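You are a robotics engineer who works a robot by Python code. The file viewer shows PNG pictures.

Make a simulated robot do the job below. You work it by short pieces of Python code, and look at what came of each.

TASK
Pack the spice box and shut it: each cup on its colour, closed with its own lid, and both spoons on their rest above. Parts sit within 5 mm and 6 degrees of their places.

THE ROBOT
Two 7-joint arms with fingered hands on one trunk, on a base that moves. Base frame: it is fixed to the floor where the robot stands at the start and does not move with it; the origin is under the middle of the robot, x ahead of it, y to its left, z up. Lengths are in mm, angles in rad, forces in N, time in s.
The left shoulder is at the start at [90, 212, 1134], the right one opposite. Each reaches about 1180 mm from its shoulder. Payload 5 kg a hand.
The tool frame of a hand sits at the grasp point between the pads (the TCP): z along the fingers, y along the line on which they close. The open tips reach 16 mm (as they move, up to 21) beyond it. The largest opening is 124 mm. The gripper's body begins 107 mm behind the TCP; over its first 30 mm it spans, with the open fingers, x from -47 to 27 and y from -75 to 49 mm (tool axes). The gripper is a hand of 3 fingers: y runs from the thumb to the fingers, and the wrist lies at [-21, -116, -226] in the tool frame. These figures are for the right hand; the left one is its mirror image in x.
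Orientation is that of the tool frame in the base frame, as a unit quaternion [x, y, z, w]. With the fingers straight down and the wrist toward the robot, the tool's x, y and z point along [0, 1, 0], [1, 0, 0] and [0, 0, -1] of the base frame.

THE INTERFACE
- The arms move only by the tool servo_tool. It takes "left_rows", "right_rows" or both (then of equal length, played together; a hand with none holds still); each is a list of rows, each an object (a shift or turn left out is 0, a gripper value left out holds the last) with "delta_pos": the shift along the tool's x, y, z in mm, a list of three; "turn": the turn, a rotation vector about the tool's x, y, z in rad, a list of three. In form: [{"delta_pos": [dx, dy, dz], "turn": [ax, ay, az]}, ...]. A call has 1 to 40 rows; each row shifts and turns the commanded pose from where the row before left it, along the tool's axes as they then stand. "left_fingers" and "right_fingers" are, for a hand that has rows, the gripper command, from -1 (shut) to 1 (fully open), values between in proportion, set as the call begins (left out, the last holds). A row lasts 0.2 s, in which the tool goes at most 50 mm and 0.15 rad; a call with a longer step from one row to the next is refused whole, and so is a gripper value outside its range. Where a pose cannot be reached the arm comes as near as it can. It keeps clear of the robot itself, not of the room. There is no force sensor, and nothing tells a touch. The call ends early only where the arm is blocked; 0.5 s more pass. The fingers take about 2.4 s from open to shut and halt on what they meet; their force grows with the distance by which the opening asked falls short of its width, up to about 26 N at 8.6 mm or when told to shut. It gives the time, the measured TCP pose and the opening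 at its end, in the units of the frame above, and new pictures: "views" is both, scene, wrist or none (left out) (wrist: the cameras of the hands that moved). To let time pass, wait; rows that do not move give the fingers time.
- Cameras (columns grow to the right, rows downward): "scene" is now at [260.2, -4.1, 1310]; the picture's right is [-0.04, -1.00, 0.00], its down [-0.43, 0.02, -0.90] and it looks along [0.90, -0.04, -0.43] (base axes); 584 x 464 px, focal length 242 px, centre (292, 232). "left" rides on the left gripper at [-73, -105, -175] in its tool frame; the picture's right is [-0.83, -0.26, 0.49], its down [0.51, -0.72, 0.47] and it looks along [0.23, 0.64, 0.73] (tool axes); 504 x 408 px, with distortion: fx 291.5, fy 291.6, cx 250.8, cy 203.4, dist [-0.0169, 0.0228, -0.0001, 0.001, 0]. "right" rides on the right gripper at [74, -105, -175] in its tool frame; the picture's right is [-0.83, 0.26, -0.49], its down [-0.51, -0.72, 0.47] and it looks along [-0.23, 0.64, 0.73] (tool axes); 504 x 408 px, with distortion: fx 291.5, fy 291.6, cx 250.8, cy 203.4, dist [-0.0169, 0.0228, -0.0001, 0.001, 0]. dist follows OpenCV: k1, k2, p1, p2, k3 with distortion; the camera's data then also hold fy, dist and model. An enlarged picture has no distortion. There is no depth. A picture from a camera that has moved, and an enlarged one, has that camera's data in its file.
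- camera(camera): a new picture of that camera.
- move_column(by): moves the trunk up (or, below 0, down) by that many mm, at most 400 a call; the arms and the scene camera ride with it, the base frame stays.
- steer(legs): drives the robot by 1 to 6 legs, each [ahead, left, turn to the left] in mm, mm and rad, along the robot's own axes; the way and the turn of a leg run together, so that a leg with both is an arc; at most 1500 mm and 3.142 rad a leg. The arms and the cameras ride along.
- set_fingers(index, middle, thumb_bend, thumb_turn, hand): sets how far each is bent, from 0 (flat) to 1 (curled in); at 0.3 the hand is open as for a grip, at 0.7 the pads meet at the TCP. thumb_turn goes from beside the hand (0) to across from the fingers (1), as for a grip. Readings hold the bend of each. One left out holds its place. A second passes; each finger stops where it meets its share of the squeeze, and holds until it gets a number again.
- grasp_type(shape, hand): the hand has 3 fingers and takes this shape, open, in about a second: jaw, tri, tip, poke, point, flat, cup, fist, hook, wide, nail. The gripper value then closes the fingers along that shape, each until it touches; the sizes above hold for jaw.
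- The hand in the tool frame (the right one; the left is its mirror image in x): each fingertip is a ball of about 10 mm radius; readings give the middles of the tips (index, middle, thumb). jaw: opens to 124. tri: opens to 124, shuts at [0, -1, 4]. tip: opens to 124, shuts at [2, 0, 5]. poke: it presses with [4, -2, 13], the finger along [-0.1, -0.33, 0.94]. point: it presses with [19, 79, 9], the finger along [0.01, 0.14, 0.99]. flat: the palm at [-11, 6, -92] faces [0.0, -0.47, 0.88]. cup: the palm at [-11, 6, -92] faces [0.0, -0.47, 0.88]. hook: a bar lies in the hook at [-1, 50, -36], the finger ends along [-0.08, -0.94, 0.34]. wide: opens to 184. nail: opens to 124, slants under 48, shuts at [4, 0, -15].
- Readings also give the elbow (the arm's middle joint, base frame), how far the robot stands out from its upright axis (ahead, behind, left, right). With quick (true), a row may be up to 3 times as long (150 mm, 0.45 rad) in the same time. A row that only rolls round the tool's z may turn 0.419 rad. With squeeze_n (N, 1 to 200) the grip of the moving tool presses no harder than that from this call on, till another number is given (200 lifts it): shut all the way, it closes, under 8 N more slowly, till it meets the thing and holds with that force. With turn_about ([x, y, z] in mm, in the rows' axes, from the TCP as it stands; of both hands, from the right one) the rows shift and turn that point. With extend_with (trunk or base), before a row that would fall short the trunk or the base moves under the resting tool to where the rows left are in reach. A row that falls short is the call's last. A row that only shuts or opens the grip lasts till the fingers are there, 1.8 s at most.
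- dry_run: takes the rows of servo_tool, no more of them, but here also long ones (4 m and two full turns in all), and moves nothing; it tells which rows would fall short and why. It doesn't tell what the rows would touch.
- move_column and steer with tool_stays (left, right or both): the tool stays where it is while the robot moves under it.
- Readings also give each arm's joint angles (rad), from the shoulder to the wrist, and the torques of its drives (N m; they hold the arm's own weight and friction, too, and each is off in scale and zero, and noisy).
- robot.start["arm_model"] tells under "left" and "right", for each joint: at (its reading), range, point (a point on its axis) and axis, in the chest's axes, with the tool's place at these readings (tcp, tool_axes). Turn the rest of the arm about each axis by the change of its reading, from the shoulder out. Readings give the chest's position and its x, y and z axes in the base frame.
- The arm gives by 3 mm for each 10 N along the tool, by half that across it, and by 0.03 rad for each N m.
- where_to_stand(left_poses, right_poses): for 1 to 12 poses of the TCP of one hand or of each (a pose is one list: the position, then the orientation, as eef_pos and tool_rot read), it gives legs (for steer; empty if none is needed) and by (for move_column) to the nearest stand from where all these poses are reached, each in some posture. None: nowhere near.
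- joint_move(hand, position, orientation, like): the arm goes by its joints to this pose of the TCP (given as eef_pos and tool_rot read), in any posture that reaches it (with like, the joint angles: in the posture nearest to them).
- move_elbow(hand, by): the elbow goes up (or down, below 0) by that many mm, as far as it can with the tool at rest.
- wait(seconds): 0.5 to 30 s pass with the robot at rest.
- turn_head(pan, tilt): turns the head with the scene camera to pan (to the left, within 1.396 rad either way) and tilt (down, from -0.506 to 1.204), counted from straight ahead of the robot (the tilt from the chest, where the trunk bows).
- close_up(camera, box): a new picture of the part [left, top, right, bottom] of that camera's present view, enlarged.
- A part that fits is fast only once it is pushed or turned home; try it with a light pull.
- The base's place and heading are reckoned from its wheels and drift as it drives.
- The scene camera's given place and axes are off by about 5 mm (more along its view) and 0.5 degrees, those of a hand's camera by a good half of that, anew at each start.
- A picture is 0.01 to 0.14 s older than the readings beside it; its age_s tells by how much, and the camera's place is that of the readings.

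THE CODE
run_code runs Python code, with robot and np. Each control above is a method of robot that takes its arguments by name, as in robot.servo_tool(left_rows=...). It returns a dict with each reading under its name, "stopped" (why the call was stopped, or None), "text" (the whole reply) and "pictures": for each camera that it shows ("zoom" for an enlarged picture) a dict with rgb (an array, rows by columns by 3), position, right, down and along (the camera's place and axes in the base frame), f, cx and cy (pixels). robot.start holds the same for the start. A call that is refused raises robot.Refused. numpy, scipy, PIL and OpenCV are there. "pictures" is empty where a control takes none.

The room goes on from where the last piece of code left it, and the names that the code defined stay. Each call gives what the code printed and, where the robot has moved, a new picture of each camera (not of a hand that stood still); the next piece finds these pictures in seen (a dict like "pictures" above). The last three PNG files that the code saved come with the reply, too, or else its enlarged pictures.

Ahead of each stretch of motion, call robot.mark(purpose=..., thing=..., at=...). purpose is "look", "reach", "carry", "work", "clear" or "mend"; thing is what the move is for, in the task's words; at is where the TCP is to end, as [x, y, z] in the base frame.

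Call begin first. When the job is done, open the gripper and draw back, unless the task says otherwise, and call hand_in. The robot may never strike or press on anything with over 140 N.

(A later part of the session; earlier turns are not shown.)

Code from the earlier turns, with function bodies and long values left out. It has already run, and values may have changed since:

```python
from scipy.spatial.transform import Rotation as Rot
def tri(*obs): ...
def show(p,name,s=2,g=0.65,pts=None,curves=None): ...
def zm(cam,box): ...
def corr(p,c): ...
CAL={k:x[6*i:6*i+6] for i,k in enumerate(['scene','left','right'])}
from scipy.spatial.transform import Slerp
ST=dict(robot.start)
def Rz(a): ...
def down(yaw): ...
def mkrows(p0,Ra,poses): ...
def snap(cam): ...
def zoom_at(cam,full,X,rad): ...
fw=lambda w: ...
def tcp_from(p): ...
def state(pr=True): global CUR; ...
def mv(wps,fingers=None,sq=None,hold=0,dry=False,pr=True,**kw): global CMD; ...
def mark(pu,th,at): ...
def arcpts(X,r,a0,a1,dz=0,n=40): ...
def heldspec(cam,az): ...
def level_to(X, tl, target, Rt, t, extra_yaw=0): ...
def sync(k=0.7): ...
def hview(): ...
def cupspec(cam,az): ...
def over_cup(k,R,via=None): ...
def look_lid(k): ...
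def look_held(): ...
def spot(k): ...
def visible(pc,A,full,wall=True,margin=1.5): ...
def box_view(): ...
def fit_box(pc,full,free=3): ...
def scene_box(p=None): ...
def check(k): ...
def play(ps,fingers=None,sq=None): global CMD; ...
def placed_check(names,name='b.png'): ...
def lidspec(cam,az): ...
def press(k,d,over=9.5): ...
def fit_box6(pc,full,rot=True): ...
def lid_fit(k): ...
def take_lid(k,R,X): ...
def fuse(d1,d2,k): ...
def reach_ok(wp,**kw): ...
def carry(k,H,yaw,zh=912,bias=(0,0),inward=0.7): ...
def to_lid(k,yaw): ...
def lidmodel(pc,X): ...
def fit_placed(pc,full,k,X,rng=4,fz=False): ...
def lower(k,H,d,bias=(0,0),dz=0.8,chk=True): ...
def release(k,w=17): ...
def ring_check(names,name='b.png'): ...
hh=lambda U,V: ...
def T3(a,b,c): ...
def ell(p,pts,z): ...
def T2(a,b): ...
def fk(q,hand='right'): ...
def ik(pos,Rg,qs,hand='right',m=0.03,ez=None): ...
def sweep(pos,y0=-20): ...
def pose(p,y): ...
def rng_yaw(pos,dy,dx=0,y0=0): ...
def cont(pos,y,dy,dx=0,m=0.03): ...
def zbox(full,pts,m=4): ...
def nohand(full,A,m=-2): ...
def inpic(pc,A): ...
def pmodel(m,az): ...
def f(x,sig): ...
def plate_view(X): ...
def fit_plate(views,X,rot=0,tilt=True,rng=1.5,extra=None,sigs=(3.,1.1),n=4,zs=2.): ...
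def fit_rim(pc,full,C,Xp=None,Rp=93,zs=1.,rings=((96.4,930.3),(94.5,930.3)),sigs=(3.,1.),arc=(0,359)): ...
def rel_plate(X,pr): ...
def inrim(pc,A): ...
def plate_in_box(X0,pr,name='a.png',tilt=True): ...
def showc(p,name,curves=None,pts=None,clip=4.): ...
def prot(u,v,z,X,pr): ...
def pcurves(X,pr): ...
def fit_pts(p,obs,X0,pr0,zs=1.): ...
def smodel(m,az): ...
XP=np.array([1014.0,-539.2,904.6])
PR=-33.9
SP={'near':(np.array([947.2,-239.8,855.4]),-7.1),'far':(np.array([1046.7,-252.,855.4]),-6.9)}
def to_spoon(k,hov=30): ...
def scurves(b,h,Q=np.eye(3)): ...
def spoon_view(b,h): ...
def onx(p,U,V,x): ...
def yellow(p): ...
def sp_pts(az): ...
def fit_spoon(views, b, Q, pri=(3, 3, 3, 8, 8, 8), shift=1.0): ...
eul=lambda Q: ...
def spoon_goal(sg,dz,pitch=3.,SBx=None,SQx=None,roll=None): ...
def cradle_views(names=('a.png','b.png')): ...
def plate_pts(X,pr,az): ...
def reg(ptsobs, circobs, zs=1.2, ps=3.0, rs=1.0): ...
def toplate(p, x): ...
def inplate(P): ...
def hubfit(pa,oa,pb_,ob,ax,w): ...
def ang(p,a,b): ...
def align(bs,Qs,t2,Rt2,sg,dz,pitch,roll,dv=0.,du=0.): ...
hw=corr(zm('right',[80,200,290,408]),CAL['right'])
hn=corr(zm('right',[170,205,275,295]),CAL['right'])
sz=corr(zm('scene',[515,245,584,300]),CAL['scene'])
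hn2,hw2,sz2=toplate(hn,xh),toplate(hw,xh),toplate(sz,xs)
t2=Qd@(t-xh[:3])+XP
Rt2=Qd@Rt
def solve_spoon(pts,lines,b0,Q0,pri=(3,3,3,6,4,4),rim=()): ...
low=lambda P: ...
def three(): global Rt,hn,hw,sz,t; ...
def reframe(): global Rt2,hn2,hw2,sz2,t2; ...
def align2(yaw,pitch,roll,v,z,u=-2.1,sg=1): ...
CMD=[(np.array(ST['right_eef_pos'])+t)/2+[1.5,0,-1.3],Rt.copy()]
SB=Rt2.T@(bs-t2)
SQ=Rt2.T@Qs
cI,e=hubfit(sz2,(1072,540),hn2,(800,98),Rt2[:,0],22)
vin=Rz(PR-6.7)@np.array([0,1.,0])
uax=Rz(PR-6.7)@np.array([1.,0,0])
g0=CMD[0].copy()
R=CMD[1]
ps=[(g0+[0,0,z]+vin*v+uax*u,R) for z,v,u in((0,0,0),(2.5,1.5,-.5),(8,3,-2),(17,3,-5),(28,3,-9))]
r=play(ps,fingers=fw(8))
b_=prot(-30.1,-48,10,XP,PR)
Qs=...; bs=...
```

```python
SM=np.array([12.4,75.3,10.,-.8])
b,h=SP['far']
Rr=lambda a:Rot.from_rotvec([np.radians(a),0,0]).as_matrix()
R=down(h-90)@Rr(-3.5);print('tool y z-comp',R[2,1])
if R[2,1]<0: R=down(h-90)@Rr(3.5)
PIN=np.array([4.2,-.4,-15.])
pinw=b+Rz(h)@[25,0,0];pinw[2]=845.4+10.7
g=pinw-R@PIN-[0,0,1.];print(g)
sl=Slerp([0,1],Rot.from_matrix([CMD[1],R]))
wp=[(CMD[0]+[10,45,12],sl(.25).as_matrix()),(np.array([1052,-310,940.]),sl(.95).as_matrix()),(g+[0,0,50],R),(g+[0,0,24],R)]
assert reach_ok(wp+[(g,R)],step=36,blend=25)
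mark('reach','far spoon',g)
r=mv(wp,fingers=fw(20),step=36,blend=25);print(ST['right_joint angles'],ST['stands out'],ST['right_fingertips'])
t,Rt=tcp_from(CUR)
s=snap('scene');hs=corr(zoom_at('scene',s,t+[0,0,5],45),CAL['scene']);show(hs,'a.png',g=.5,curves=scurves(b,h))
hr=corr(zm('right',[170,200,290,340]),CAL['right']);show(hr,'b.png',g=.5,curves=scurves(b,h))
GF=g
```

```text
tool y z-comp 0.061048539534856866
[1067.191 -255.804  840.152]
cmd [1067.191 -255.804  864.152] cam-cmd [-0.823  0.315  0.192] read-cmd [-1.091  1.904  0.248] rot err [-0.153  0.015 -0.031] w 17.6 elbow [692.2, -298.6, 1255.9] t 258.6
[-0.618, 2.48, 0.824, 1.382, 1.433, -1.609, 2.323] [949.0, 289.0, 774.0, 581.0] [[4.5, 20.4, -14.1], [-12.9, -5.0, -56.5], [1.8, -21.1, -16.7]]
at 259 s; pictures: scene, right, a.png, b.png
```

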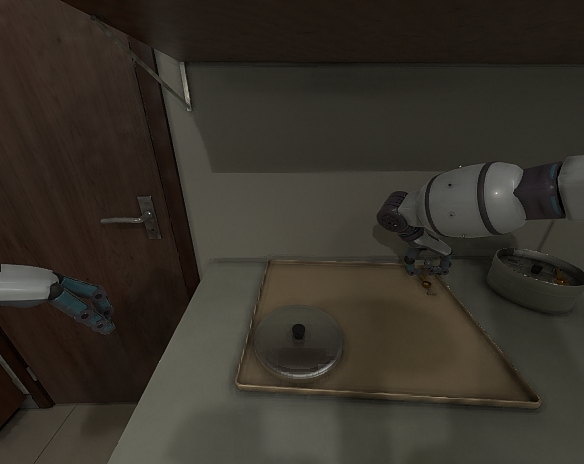

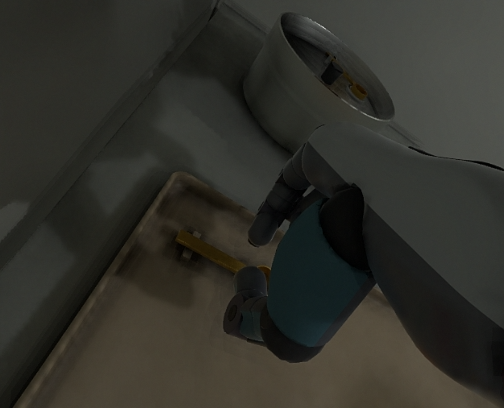

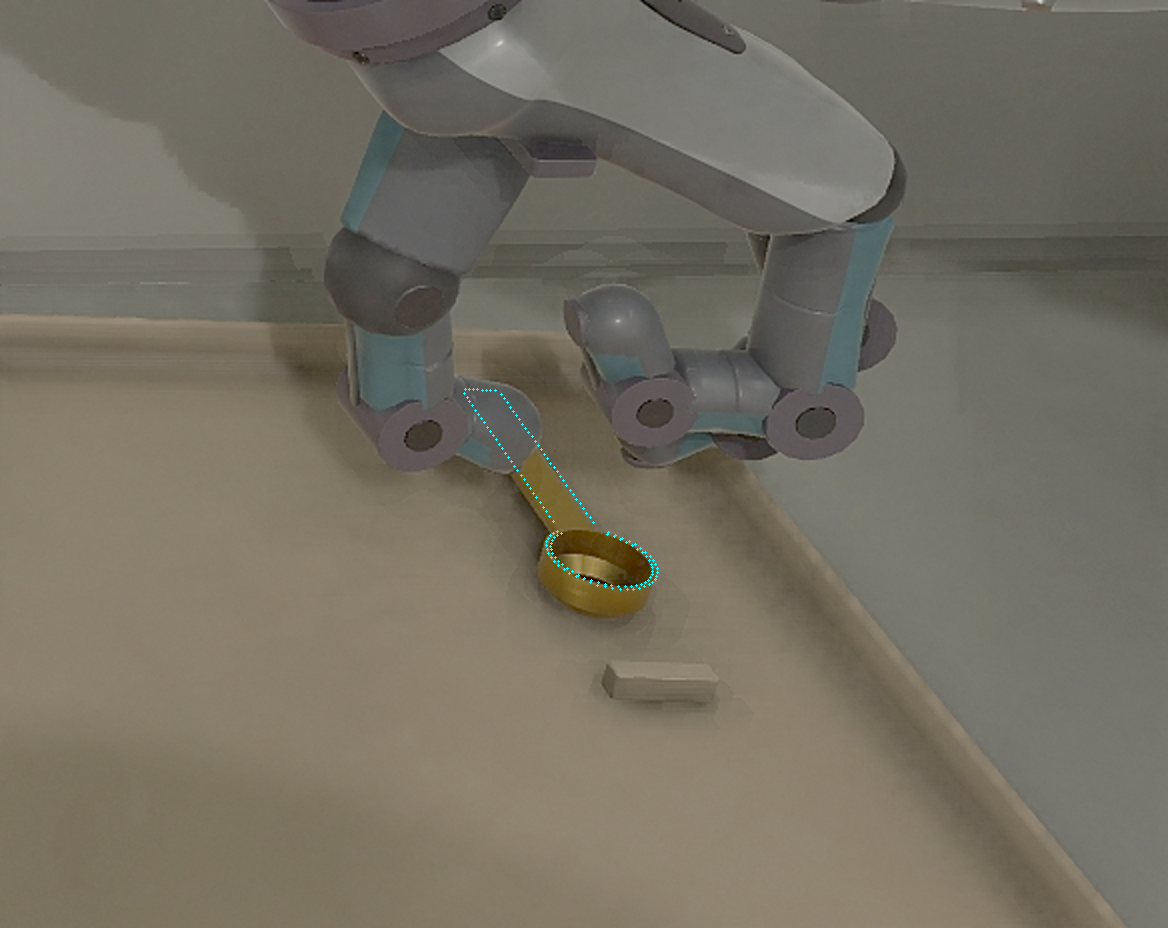

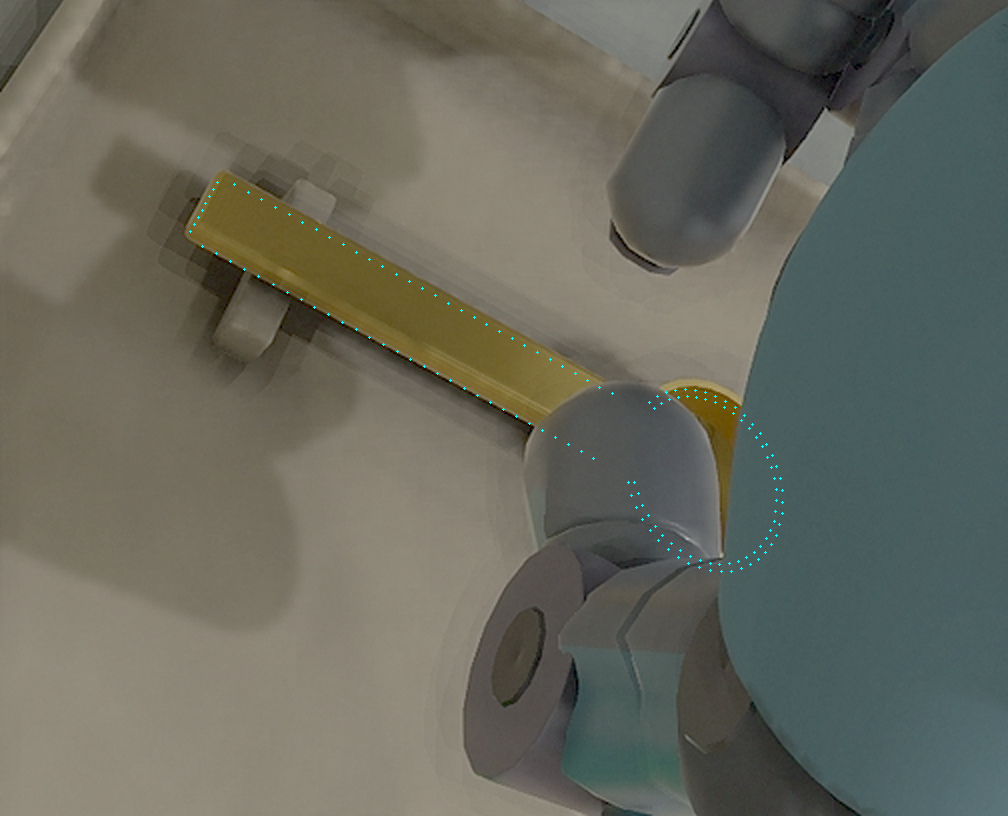

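```python
g=GF+[1.2,-1.5,0];g[2]=839.6;R=CMD[1]
mark('reach','far spoon',g)
mv([(g+[0,0,8],R),(g,R)],step=7,blend=3);print(ST['right_fingertips'],ST['right_joint torques'])
play([(g,R),(g,R)],fingers=-1,sq=5)
print(ST['right_fingertips'],ST['right_joint torques'])
t,Rt=tcp_from(CUR)
s=snap('scene');hs=corr(zoom_at('scene',s,t+[0,0,15],45),CAL['scene']);show(hs,'a.png',g=.5,curves=scurves(b,h))
hr=corr(zm('right',[180,200,290,340]),CAL['right']);show(hr,'b.png',g=.5,curves=scurves(b,h))
```

```text
cmd [1068.391 -257.304  839.6  ] cam-cmd [-0.388  1.284  0.613] read-cmd [-0.791  1.604  0.4  ] rot err [-0.047 -0.008  0.06 ] w 17.6 elbow [690.9, -304.0, 1227.1] t 260.2
[[4.5, 20.4, -14.1], [-12.9, -5.0, -56.5], [1.8, -21.1, -16.7]] [42.75, 6.07, 16.02, -4.38, -1.01, -0.88, 0.6]
cmd [1068.391 -257.304  839.6  ] cam-cmd [-0.37  1.44  0.53] read-cmd [-0.791  1.804  0.3  ] rot err [-0.059 -0.011  0.065] w 5.4 elbow [690.9, -304.0, 1227.1] t 261.7
[[6.4, 12.6, -13.6], [-13.3, -5.2, -64.6], [2.6, -14.2, -17.5]] [43.09, 6.1, 16.36, -4.89, -0.98, -0.9, 0.6]
at 262 s; pictures: scene, right, a.png, b.png
```

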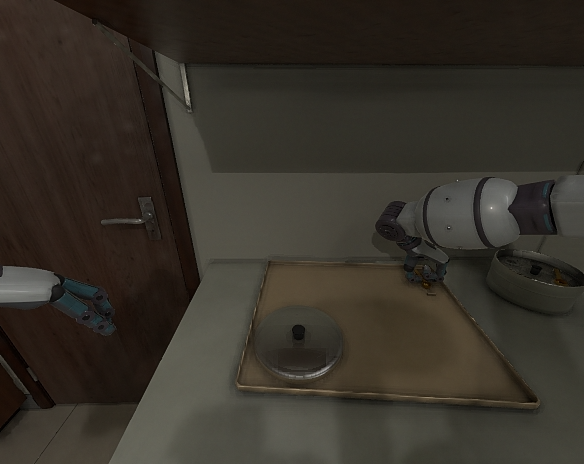

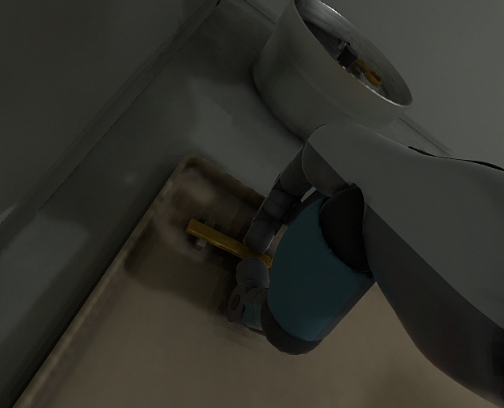

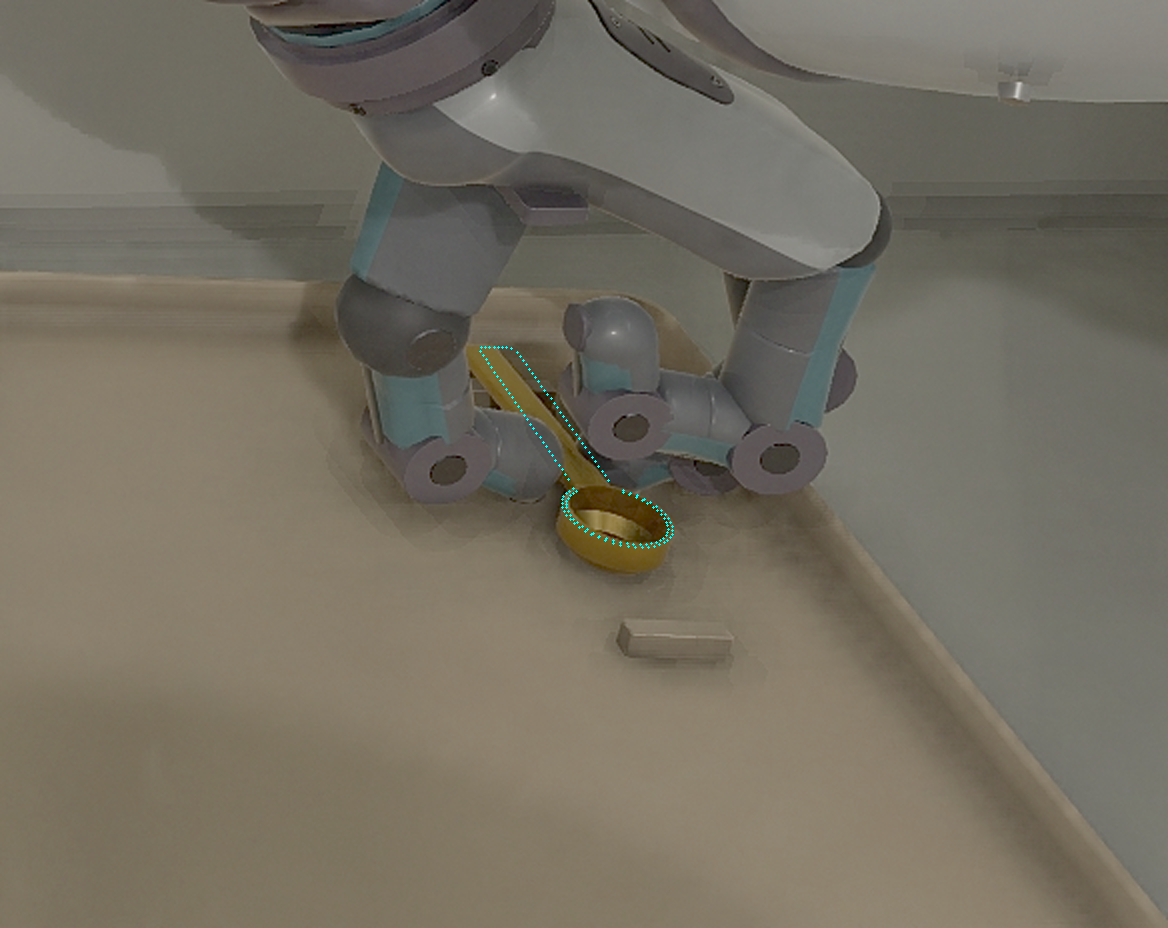

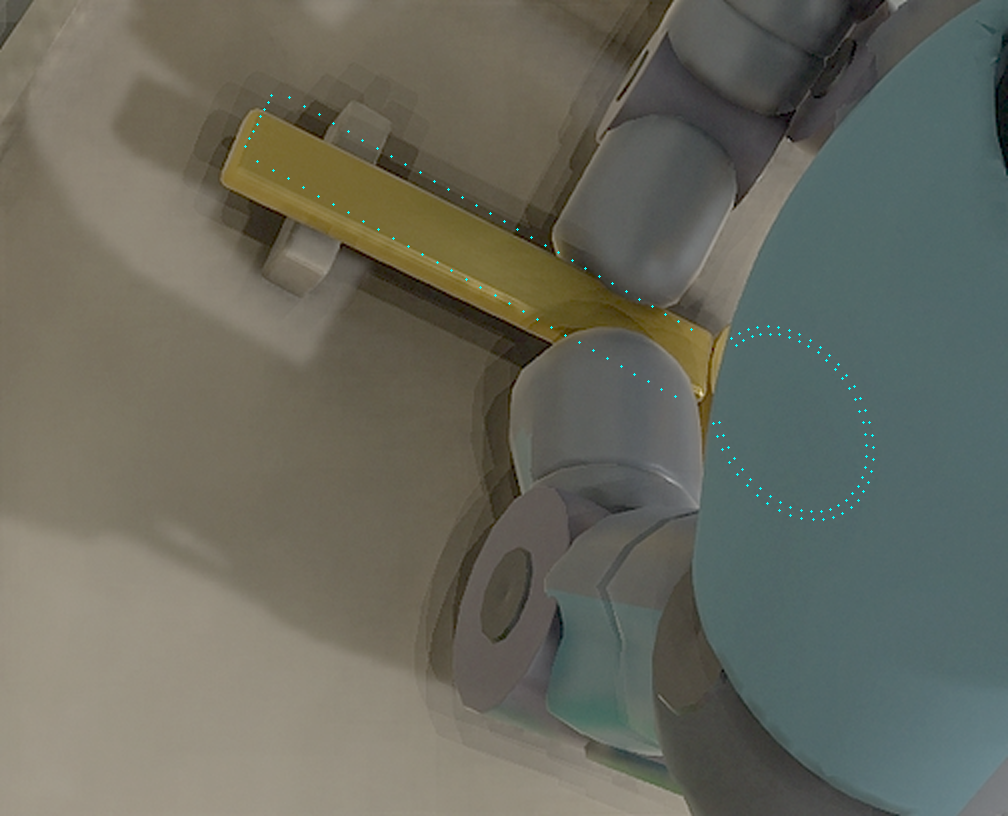

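```python
g=CMD[0].copy();R=CMD[1]
mark('carry','far spoon',prot(6,48,10,XP,PR))
play([(g+[0,0,z],R) for z in(6,14,22)])
print(ST['right_fingertips'])
t,Rt=tcp_from(CUR);b0=b+[0,0,22]
s=snap('scene');hs=corr(zoom_at('scene',s,t+[0,0,15],45),CAL['scene'])
hr=corr(zm('right',[180,200,290,340]),CAL['right'])
def sp_pts(az):
    Ls=[arcpts([0,0,0],12.4,35,325,0,40),arcpts([0,0,0],11.5,0,350,0,40),arcpts([0,0,0],12.4,az-65,az+65,-6.8,20)]
    s=np.linspace(14,74,40);near=1 if np.sin(np.radians(az))>0 else -1
    for y,z in((-near*4.9,-.9),(near*5.,-3.3)):
        a=np.stack([s,y+0*s,z+0*s],1);Ls.append((a,a+[.02,0,0]))
    v=np.linspace(-3.5,3.5,10);a=np.stack([75.4+0*v,v,(-3.2 if abs(az)<75 else -1)+0*v],1);Ls.append((a,a+[0,.02,0]))
    return np.vstack([a for a,b in Ls]),np.vstack([b for a,b in Ls])
Qi=Rot.from_euler('ZYX',[h+5,-3,0],degrees=True).as_matrix()
bs,Qs,A,sh=fit_spoon([(hr,0),(hs,1)],b0+[0,-1,-1.5],Qi)
print(bs,eul(Qs),sh,'in tool',Rt.T@(bs-t),Rt.T@(bs+Qs@[25,0,0]-t),Rt.T@(bs+Qs@[62.2,0,0]-t))
show(hs,'a.png',g=.5,curves=[A[1]]);show(hr,'b.png',g=.5,curves=[A[0]])
```

```text
cmd [1068.391 -257.304  861.6  ] cam-cmd [-1.022 -0.411 -0.011] read-cmd [-0.891  2.204 -0.2  ] rot err [-0.049 -0.027  0.067] w 5.4 elbow [687.7, -304.2, 1237.7] t 262.7
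[[6.4, 12.6, -13.6], [-12.7, -4.2, -68.6], [2.6, -14.2, -17.5]]
[1047.161 -255.728  875.656] [-2.693 -4.077  1.814] [-2.324  0.221] in tool [-20.293   1.3   -14.025] [  4.579  -0.387 -15.896] [ 41.59   -2.899 -18.681]
at 263 s; pictures: scene, right, a.png, b.png
```

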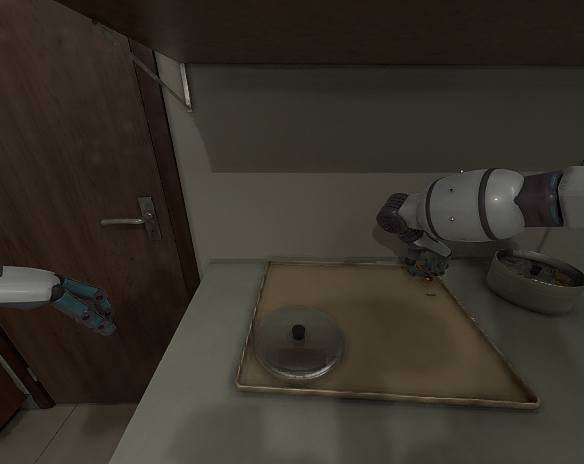

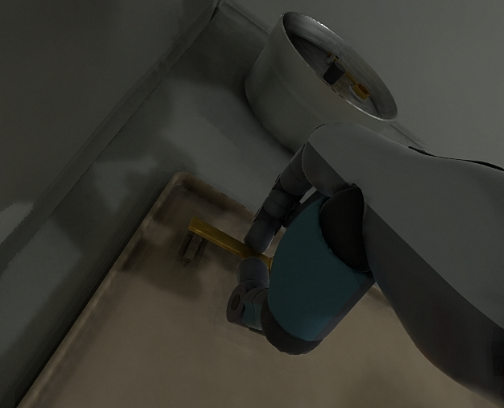

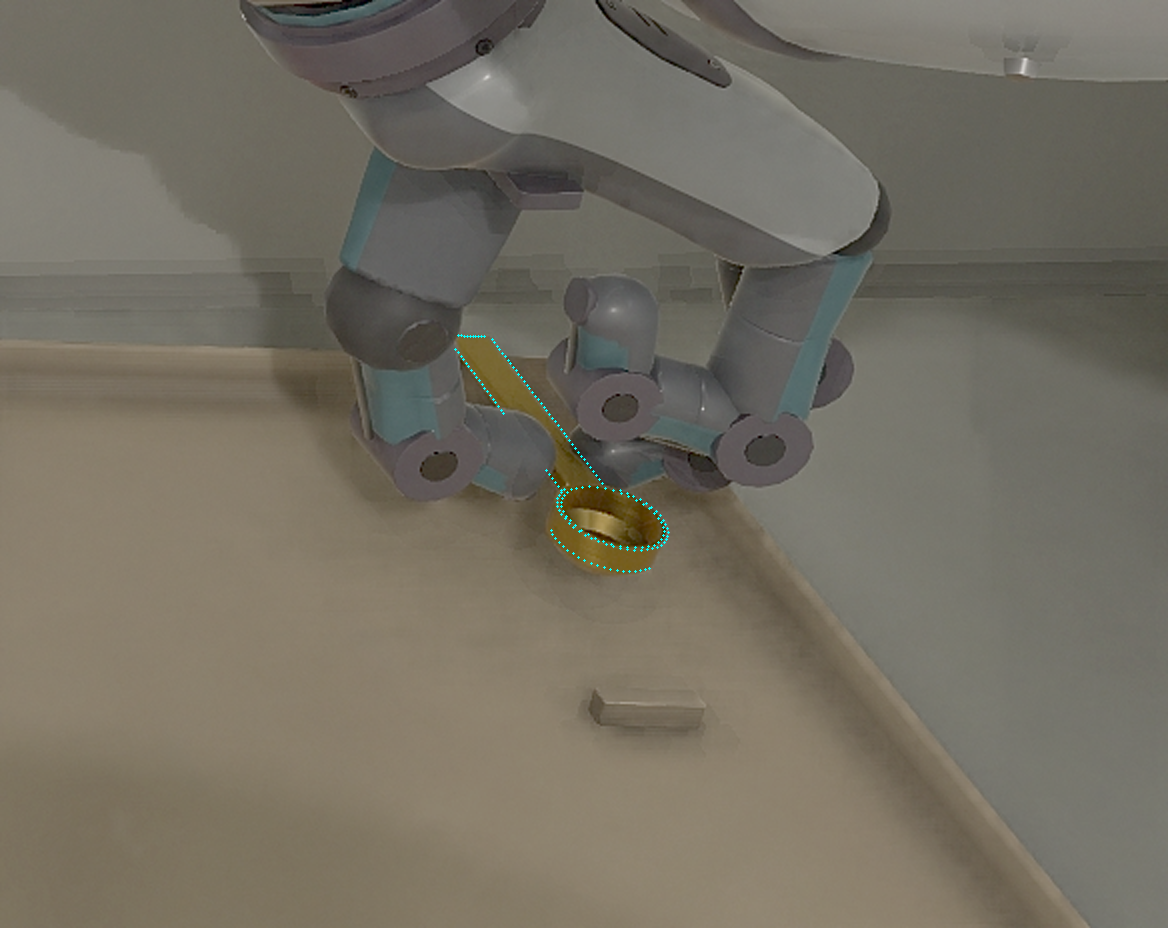

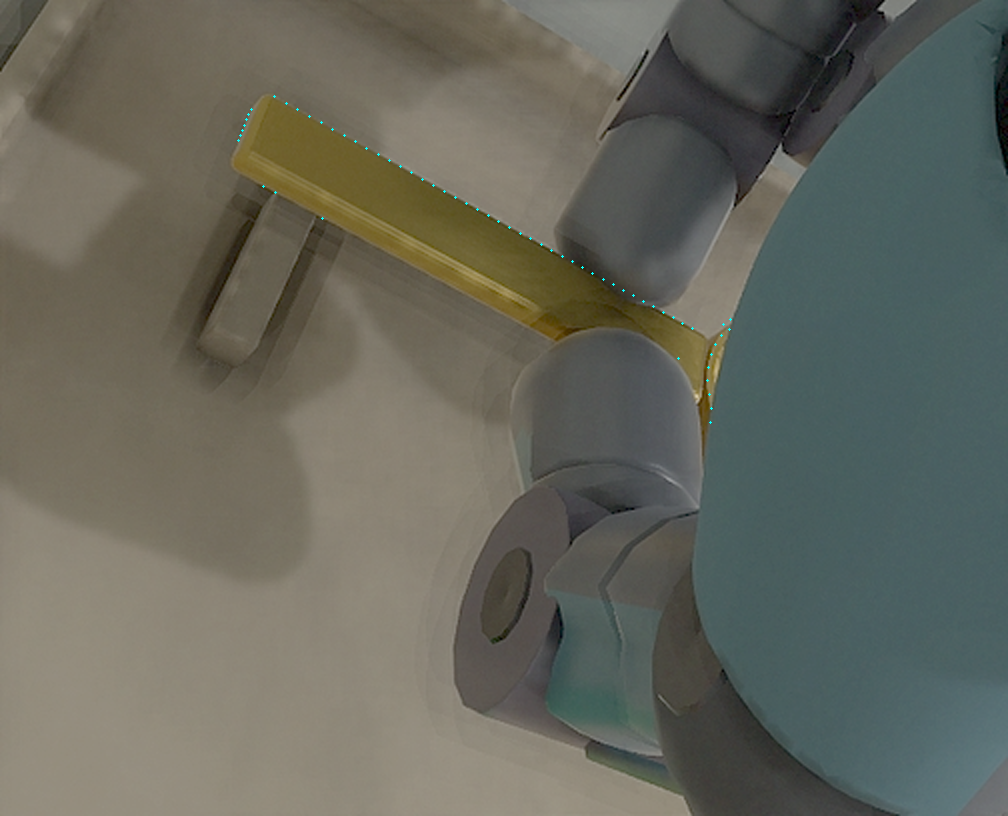

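```python
SB=Rt.T@(bs-t);SQ=Rt.T@Qs
PR=-33.4
g,Rn,Qg=spoon_goal(-1,28,pitch=9.);print(g,eul(Qg),Rn)
sl=Slerp([0,1],Rot.from_matrix([CMD[1],Rn]))
print(np.degrees(Rot.from_matrix(Rn@CMD[1].T).as_rotvec()))
a=CMD[0]+[-10,-35,78];b_=g+[0,25,24]
wp=[(a,sl(.18).as_matrix()),(b_,sl(.95).as_matrix()),(g,Rn)]
assert reach_ok(wp+[(g-[0,0,16],Rn)],step=26,blend=25,astep=.12)
mark('carry','far spoon',g-[0,0,12])
r=mv(wp,step=26,blend=25,astep=.12);print([k for k in r if 'reach' in k],ST['right_fingertips'],ST['right_joint angles'],ST['right_joint torques'],ST['stands out'])
def three(sb=(495,235,564,290)):
    global t,Rt,hw,hn,sz
    t,Rt=tcp_from(CUR)
    hw=corr(zm('right',[80,200,290,408]),CAL['right']);showc(hw,'a.png',clip=2.5)
    hn=corr(zm('right',[165,205,275,295]),CAL['right']);showc(hn,'b.png',clip=2.)
    s=snap('scene');sz=corr(zm('scene',list(sb)),CAL['scene']);showc(sz,'c.png',clip=2.)
three()
```

```text
[1054.902 -511.105  928.656] [139.9    9.     6.25] [[-0.7    0.695  0.166]
 [ 0.676  0.719 -0.16 ]
 [-0.23   0.    -0.973]]
[-13.815  11.613 141.607]
cmd [1054.902 -511.105  928.656] cam-cmd [-2.815  2.352  0.045] read-cmd [-0.302  1.705  1.244] rot err [-0.061  0.216 -0.022] w 5.5 elbow [530.2, -449.8, 1190.5] t 267.7
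[] [[6.4, 12.6, -13.6], [-12.7, -4.2, -68.6], [2.6, -14.2, -17.5]] [-0.651, 1.983, 1.051, 1.007, 2.309, -0.979, -1.264] [31.93, 12.03, 17.4, -1.78, 1.22, 0.58, 0.75] [875.0, 289.0, 775.0, 842.0]
at 268 s; pictures: scene, right, a.png, b.png, c.png
```

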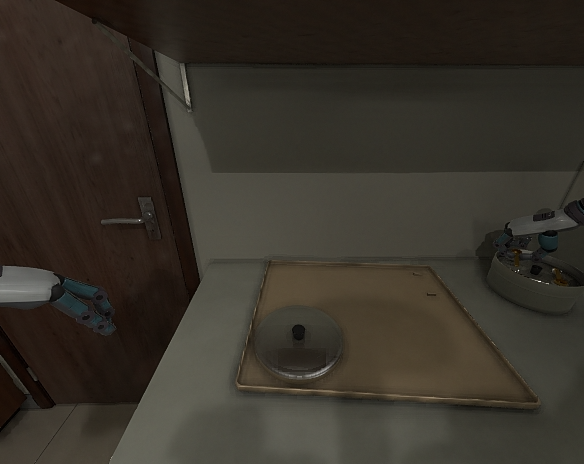

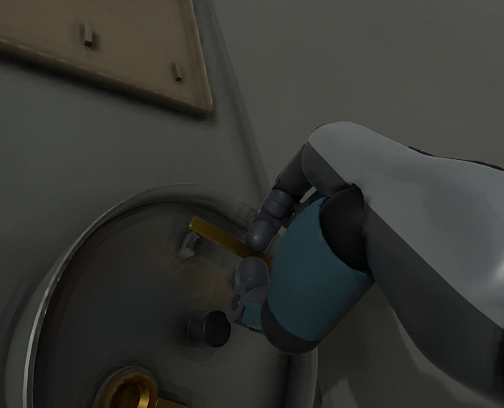

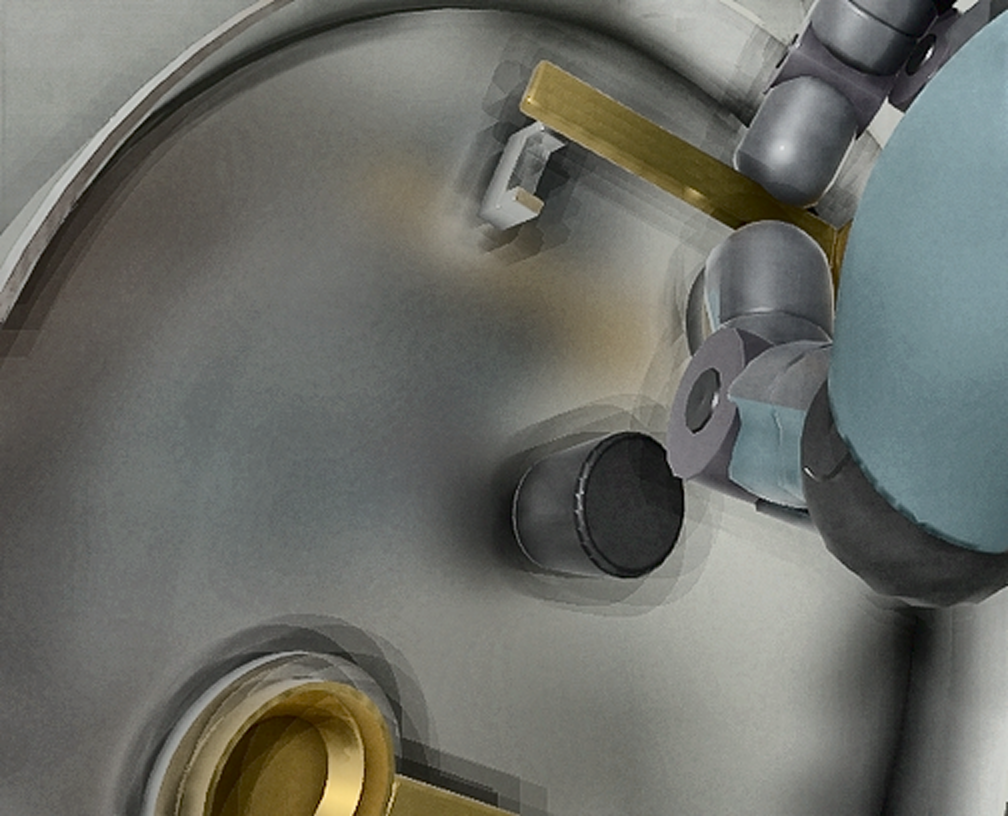

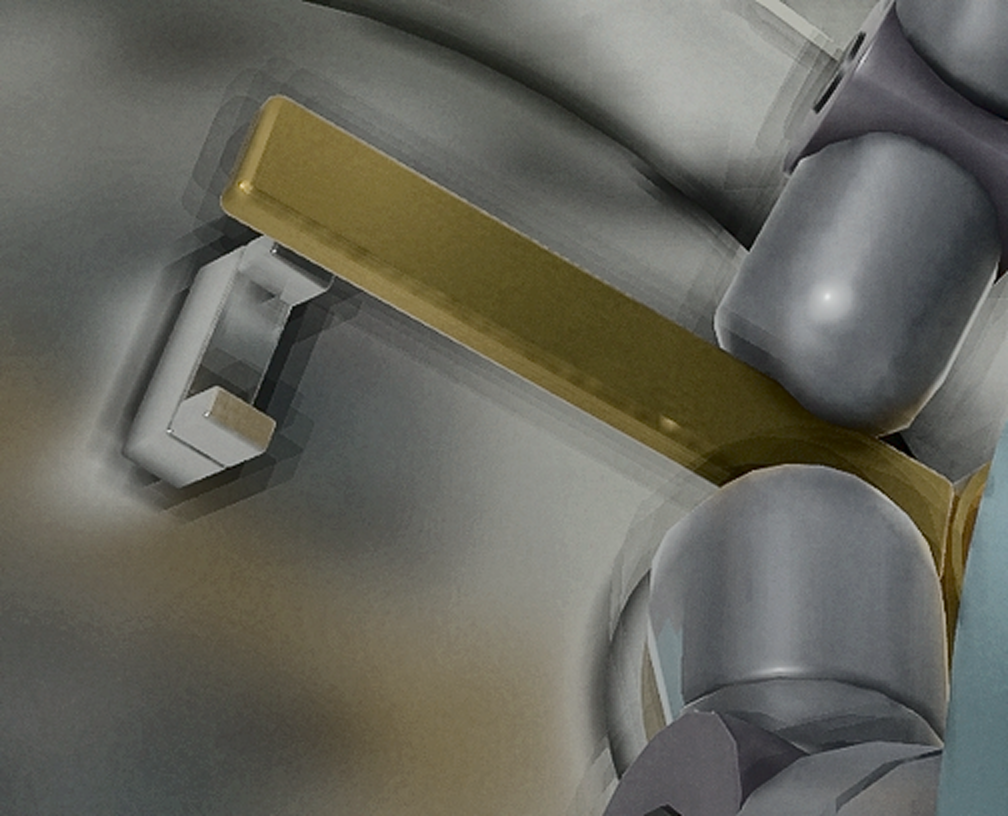

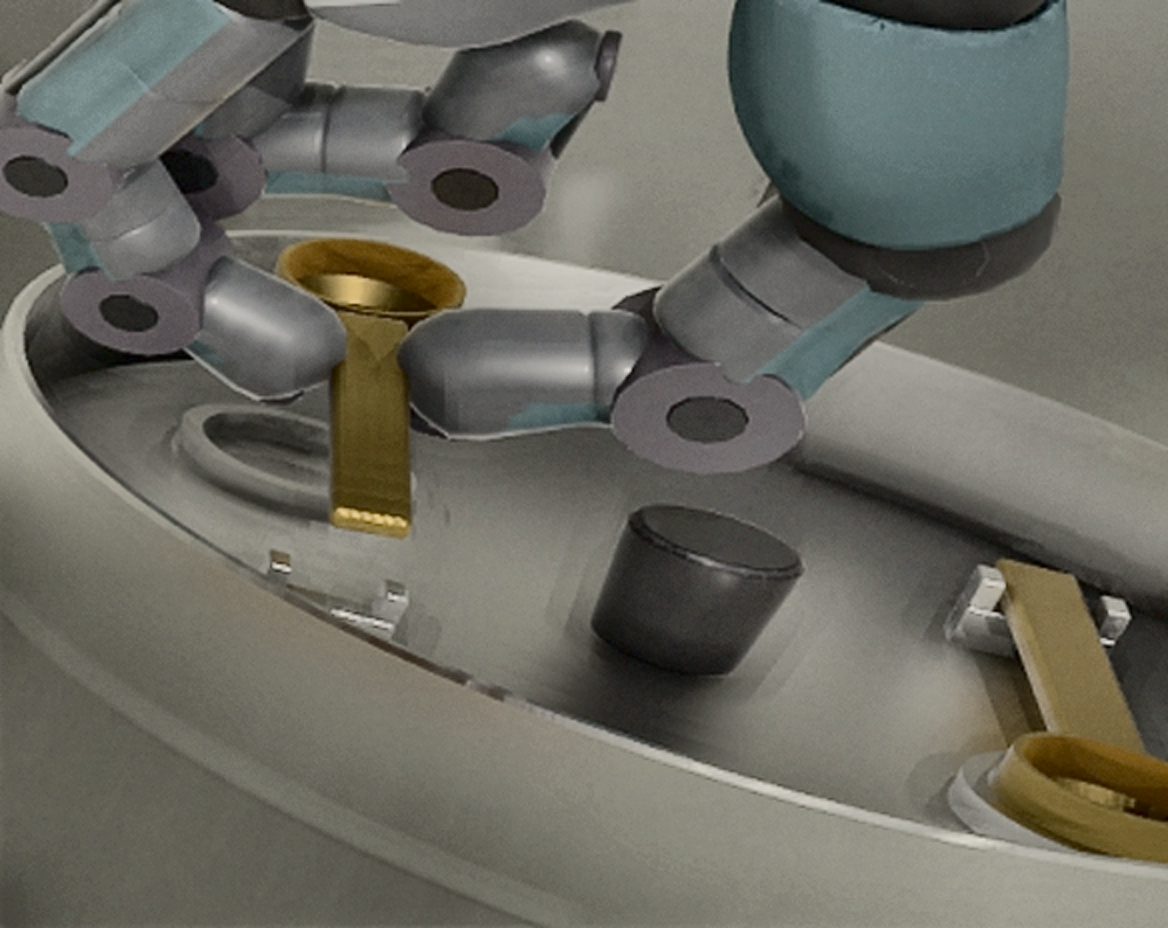

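```python
xh=reg([(hn,(-32.1,40.5,11),(241,416)),(hn,(-35.1,39.2,0),(123,453)),(hn,(-29.1,39.2,0),(178,486)),(hn,(-35.1,56.8,0),(200,270)),(hw,(0,0,21.2),(629,505))],
  [(hw,(-30.1,-48,5),16.5,[(305,652),(360,675),(398,745),(200,712),(150,795)])])
xs=reg([(sz,(0,0,21.2),(716,542)),(sz,(-32.1,55.5,11),(281,556)),(sz,(-32.1,40.5,11),(395,587)),(sz,(32.1,-40.5,11),(990,573)),(sz,(32.1,-55.5,11),(1112,604))],
  [(sz,(30.1,48,5),16.5,[(184,415),(230,405),(310,411),(200,452),(260,480),(320,493)])])
reframe()
bs,Qs=solve_spoon([(sz2,(0,0,0),(371,279)),(sz2,(75.3,0,-2),(371,522)),(hn2,(75.3,-4.7,-1.),(279,96)),(hn2,(75.3,4.7,-3),(222,208)),(hn2,(12.8,-4.7,-1.),(953,487))],
  [(hn2,(-4.9,-1),(720,345)),(hn2,(5,-3.2),(715,486))],t2+Rt2@SB,Rt2@SQ,pri=(3,3,3,6,4,4),rim=[(sz2,q) for q in((277,262),(466,297),(340,238),(420,254),(400,319),(320,301))])
print(Rt2.T@(bs-t2),SB)
def hubsame(pa,oa,pb_,ob,ax,w):
    X,e=tri((pa,*hh(*oa)),(pb_,*hh(*ob)));return X-ax*w/2,e
cT,e=hubsame(sz2,(707,418),hw2,(704,401),Rt2[:,0],23);print('thumb hub',inplate(cT),Rt2.T@(cT-t2),e)
cI,e=hubsame(sz2,(129,313),hn2,(829,88),Rt2[:,0],20);print('index hub1',inplate(cI),Rt2.T@(cI-t2),e)
print('index hub2',onx(sz2,36,176,18))
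showc(sz2,'a.png',pcurves(XP,PR)+[sp_pts(5)[0]@Qs.T+bs],clip=2.);showc(hn2,'b.png',pcurves(XP,PR)+[sp_pts(50)[0]@Qs.T+bs],clip=2.)
```

```text
plate [1011.823 -540.131  905.253  -33.432] [-0.6  0.5 -0.1 -0.1  0.4  0.2  0.1 -0.3  0.4 -0.3  0.1 -0.2  0.1 -0.4  0. ]
plate [1014.996 -538.663  904.216  -32.539] [ 0.2 -1.2 -0.2  1.6 -0.1  1.3 -0.4  0.8 -0.2  0.5 -0.5 -1.3  1.1  1.1  1.1  0. ]
res [-0.1 -0.4  0.1  0.2  0.  -0.2  0.2 -0.2 -0.5  0.1  0.4  0.3  0.   0.3  0.   0.3  0.4  0.3]
bowl [27.715 48.889 41.475] pinch [ 0.29  49.197 35.348] notch [-33.595  49.816  30.761] eul [178.953   7.708   4.622]
[-20.853   0.062 -13.622] [-20.293   1.3   -14.025]
thumb hub [ 2.544  9.279 47.807] [ -0.45  -41.19  -24.785] [0.26, 0.26]
index hub1 [ 5.327 81.329 39.572] [  3.457  30.907 -17.471] [0.79, 0.79]
index hub2 [ 18.   53.2 -44.8]
at 268 s; pictures: a.png, b.png
```

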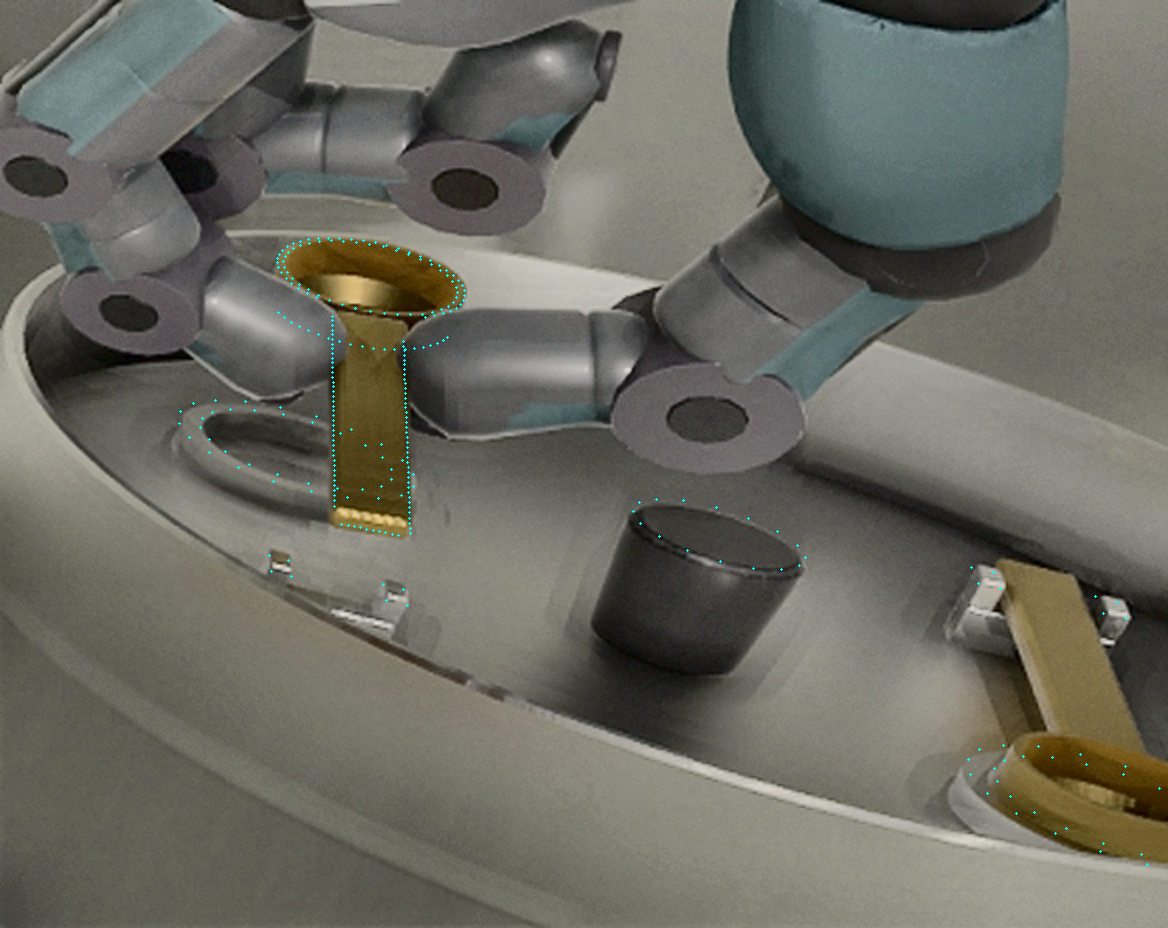

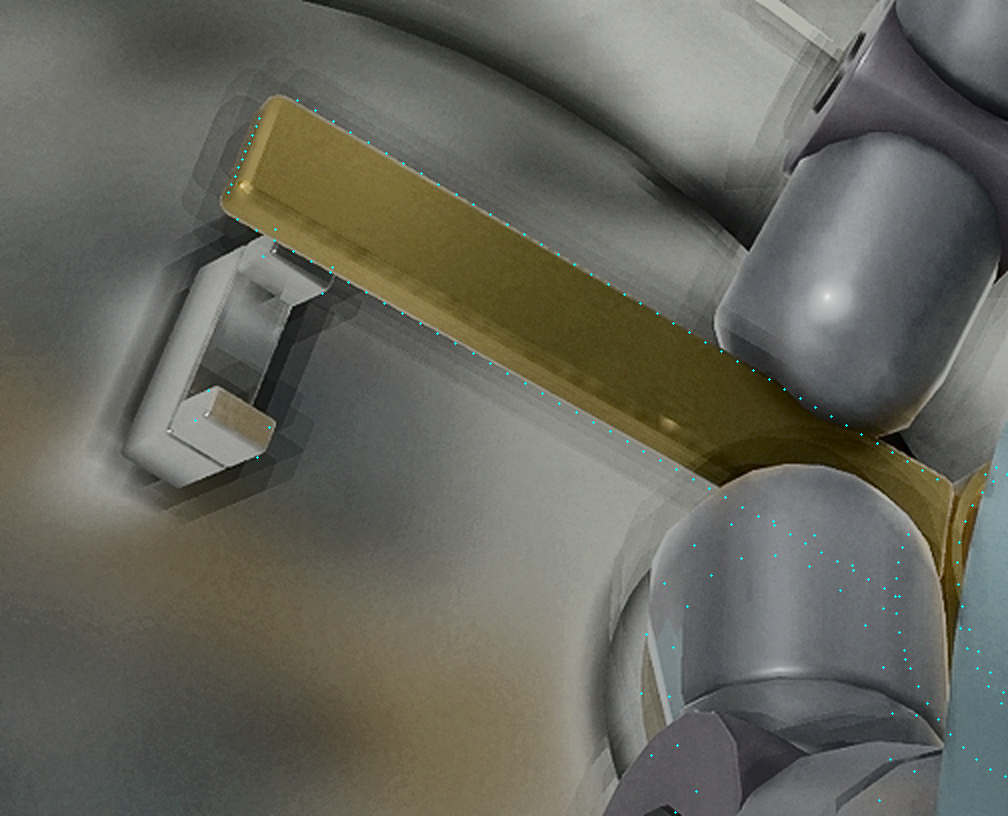

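```python
SB=Rt2.T@(bs-t2);SQ=Rt2.T@Qs
e0=eul(Rz(-(PR-6.7))@Qs)
g,Rn=align2(0,8,e0[2]-3,-47.7,25.6,u=-2.3,sg=-1)
wp=[(g+[0,0,7],Rn),(g,Rn)]
assert reach_ok(wp,step=4,blend=2,astep=.04)
mark('carry','far spoon',g)
r=mv(wp,step=4,blend=2,astep=.04);print([k for k in r if 'reach' in k],ST['right_fingertips'],ST['right_joint torques'])
three()
```

```text
bowl [-29.8 -47.7  31.2] notch [ 31.6 -47.7  20.8] idx hub1 [ -6.6 -79.7  30.8] idx hub2 [  3.9 -85.7  61. ] thumb hub [-5.6 -7.2 35.3]
cmd [1056.127 -512.976  918.336] cam-cmd [-1.456  2.17   0.461] read-cmd [-0.027  2.776  0.864] rot err [-0.059 -0.078 -0.084] w 4.7 elbow [525.3, -452.7, 1184.3] t 269.0
[] [[4.8, 11.1, -14.5], [-12.7, -4.2, -68.6], [3.0, -16.0, -15.8]] [31.67, 11.28, 18.56, -1.9, 1.22, 0.41, 0.54]
at 269 s; pictures: scene, right, a.png, b.png, c.png
```

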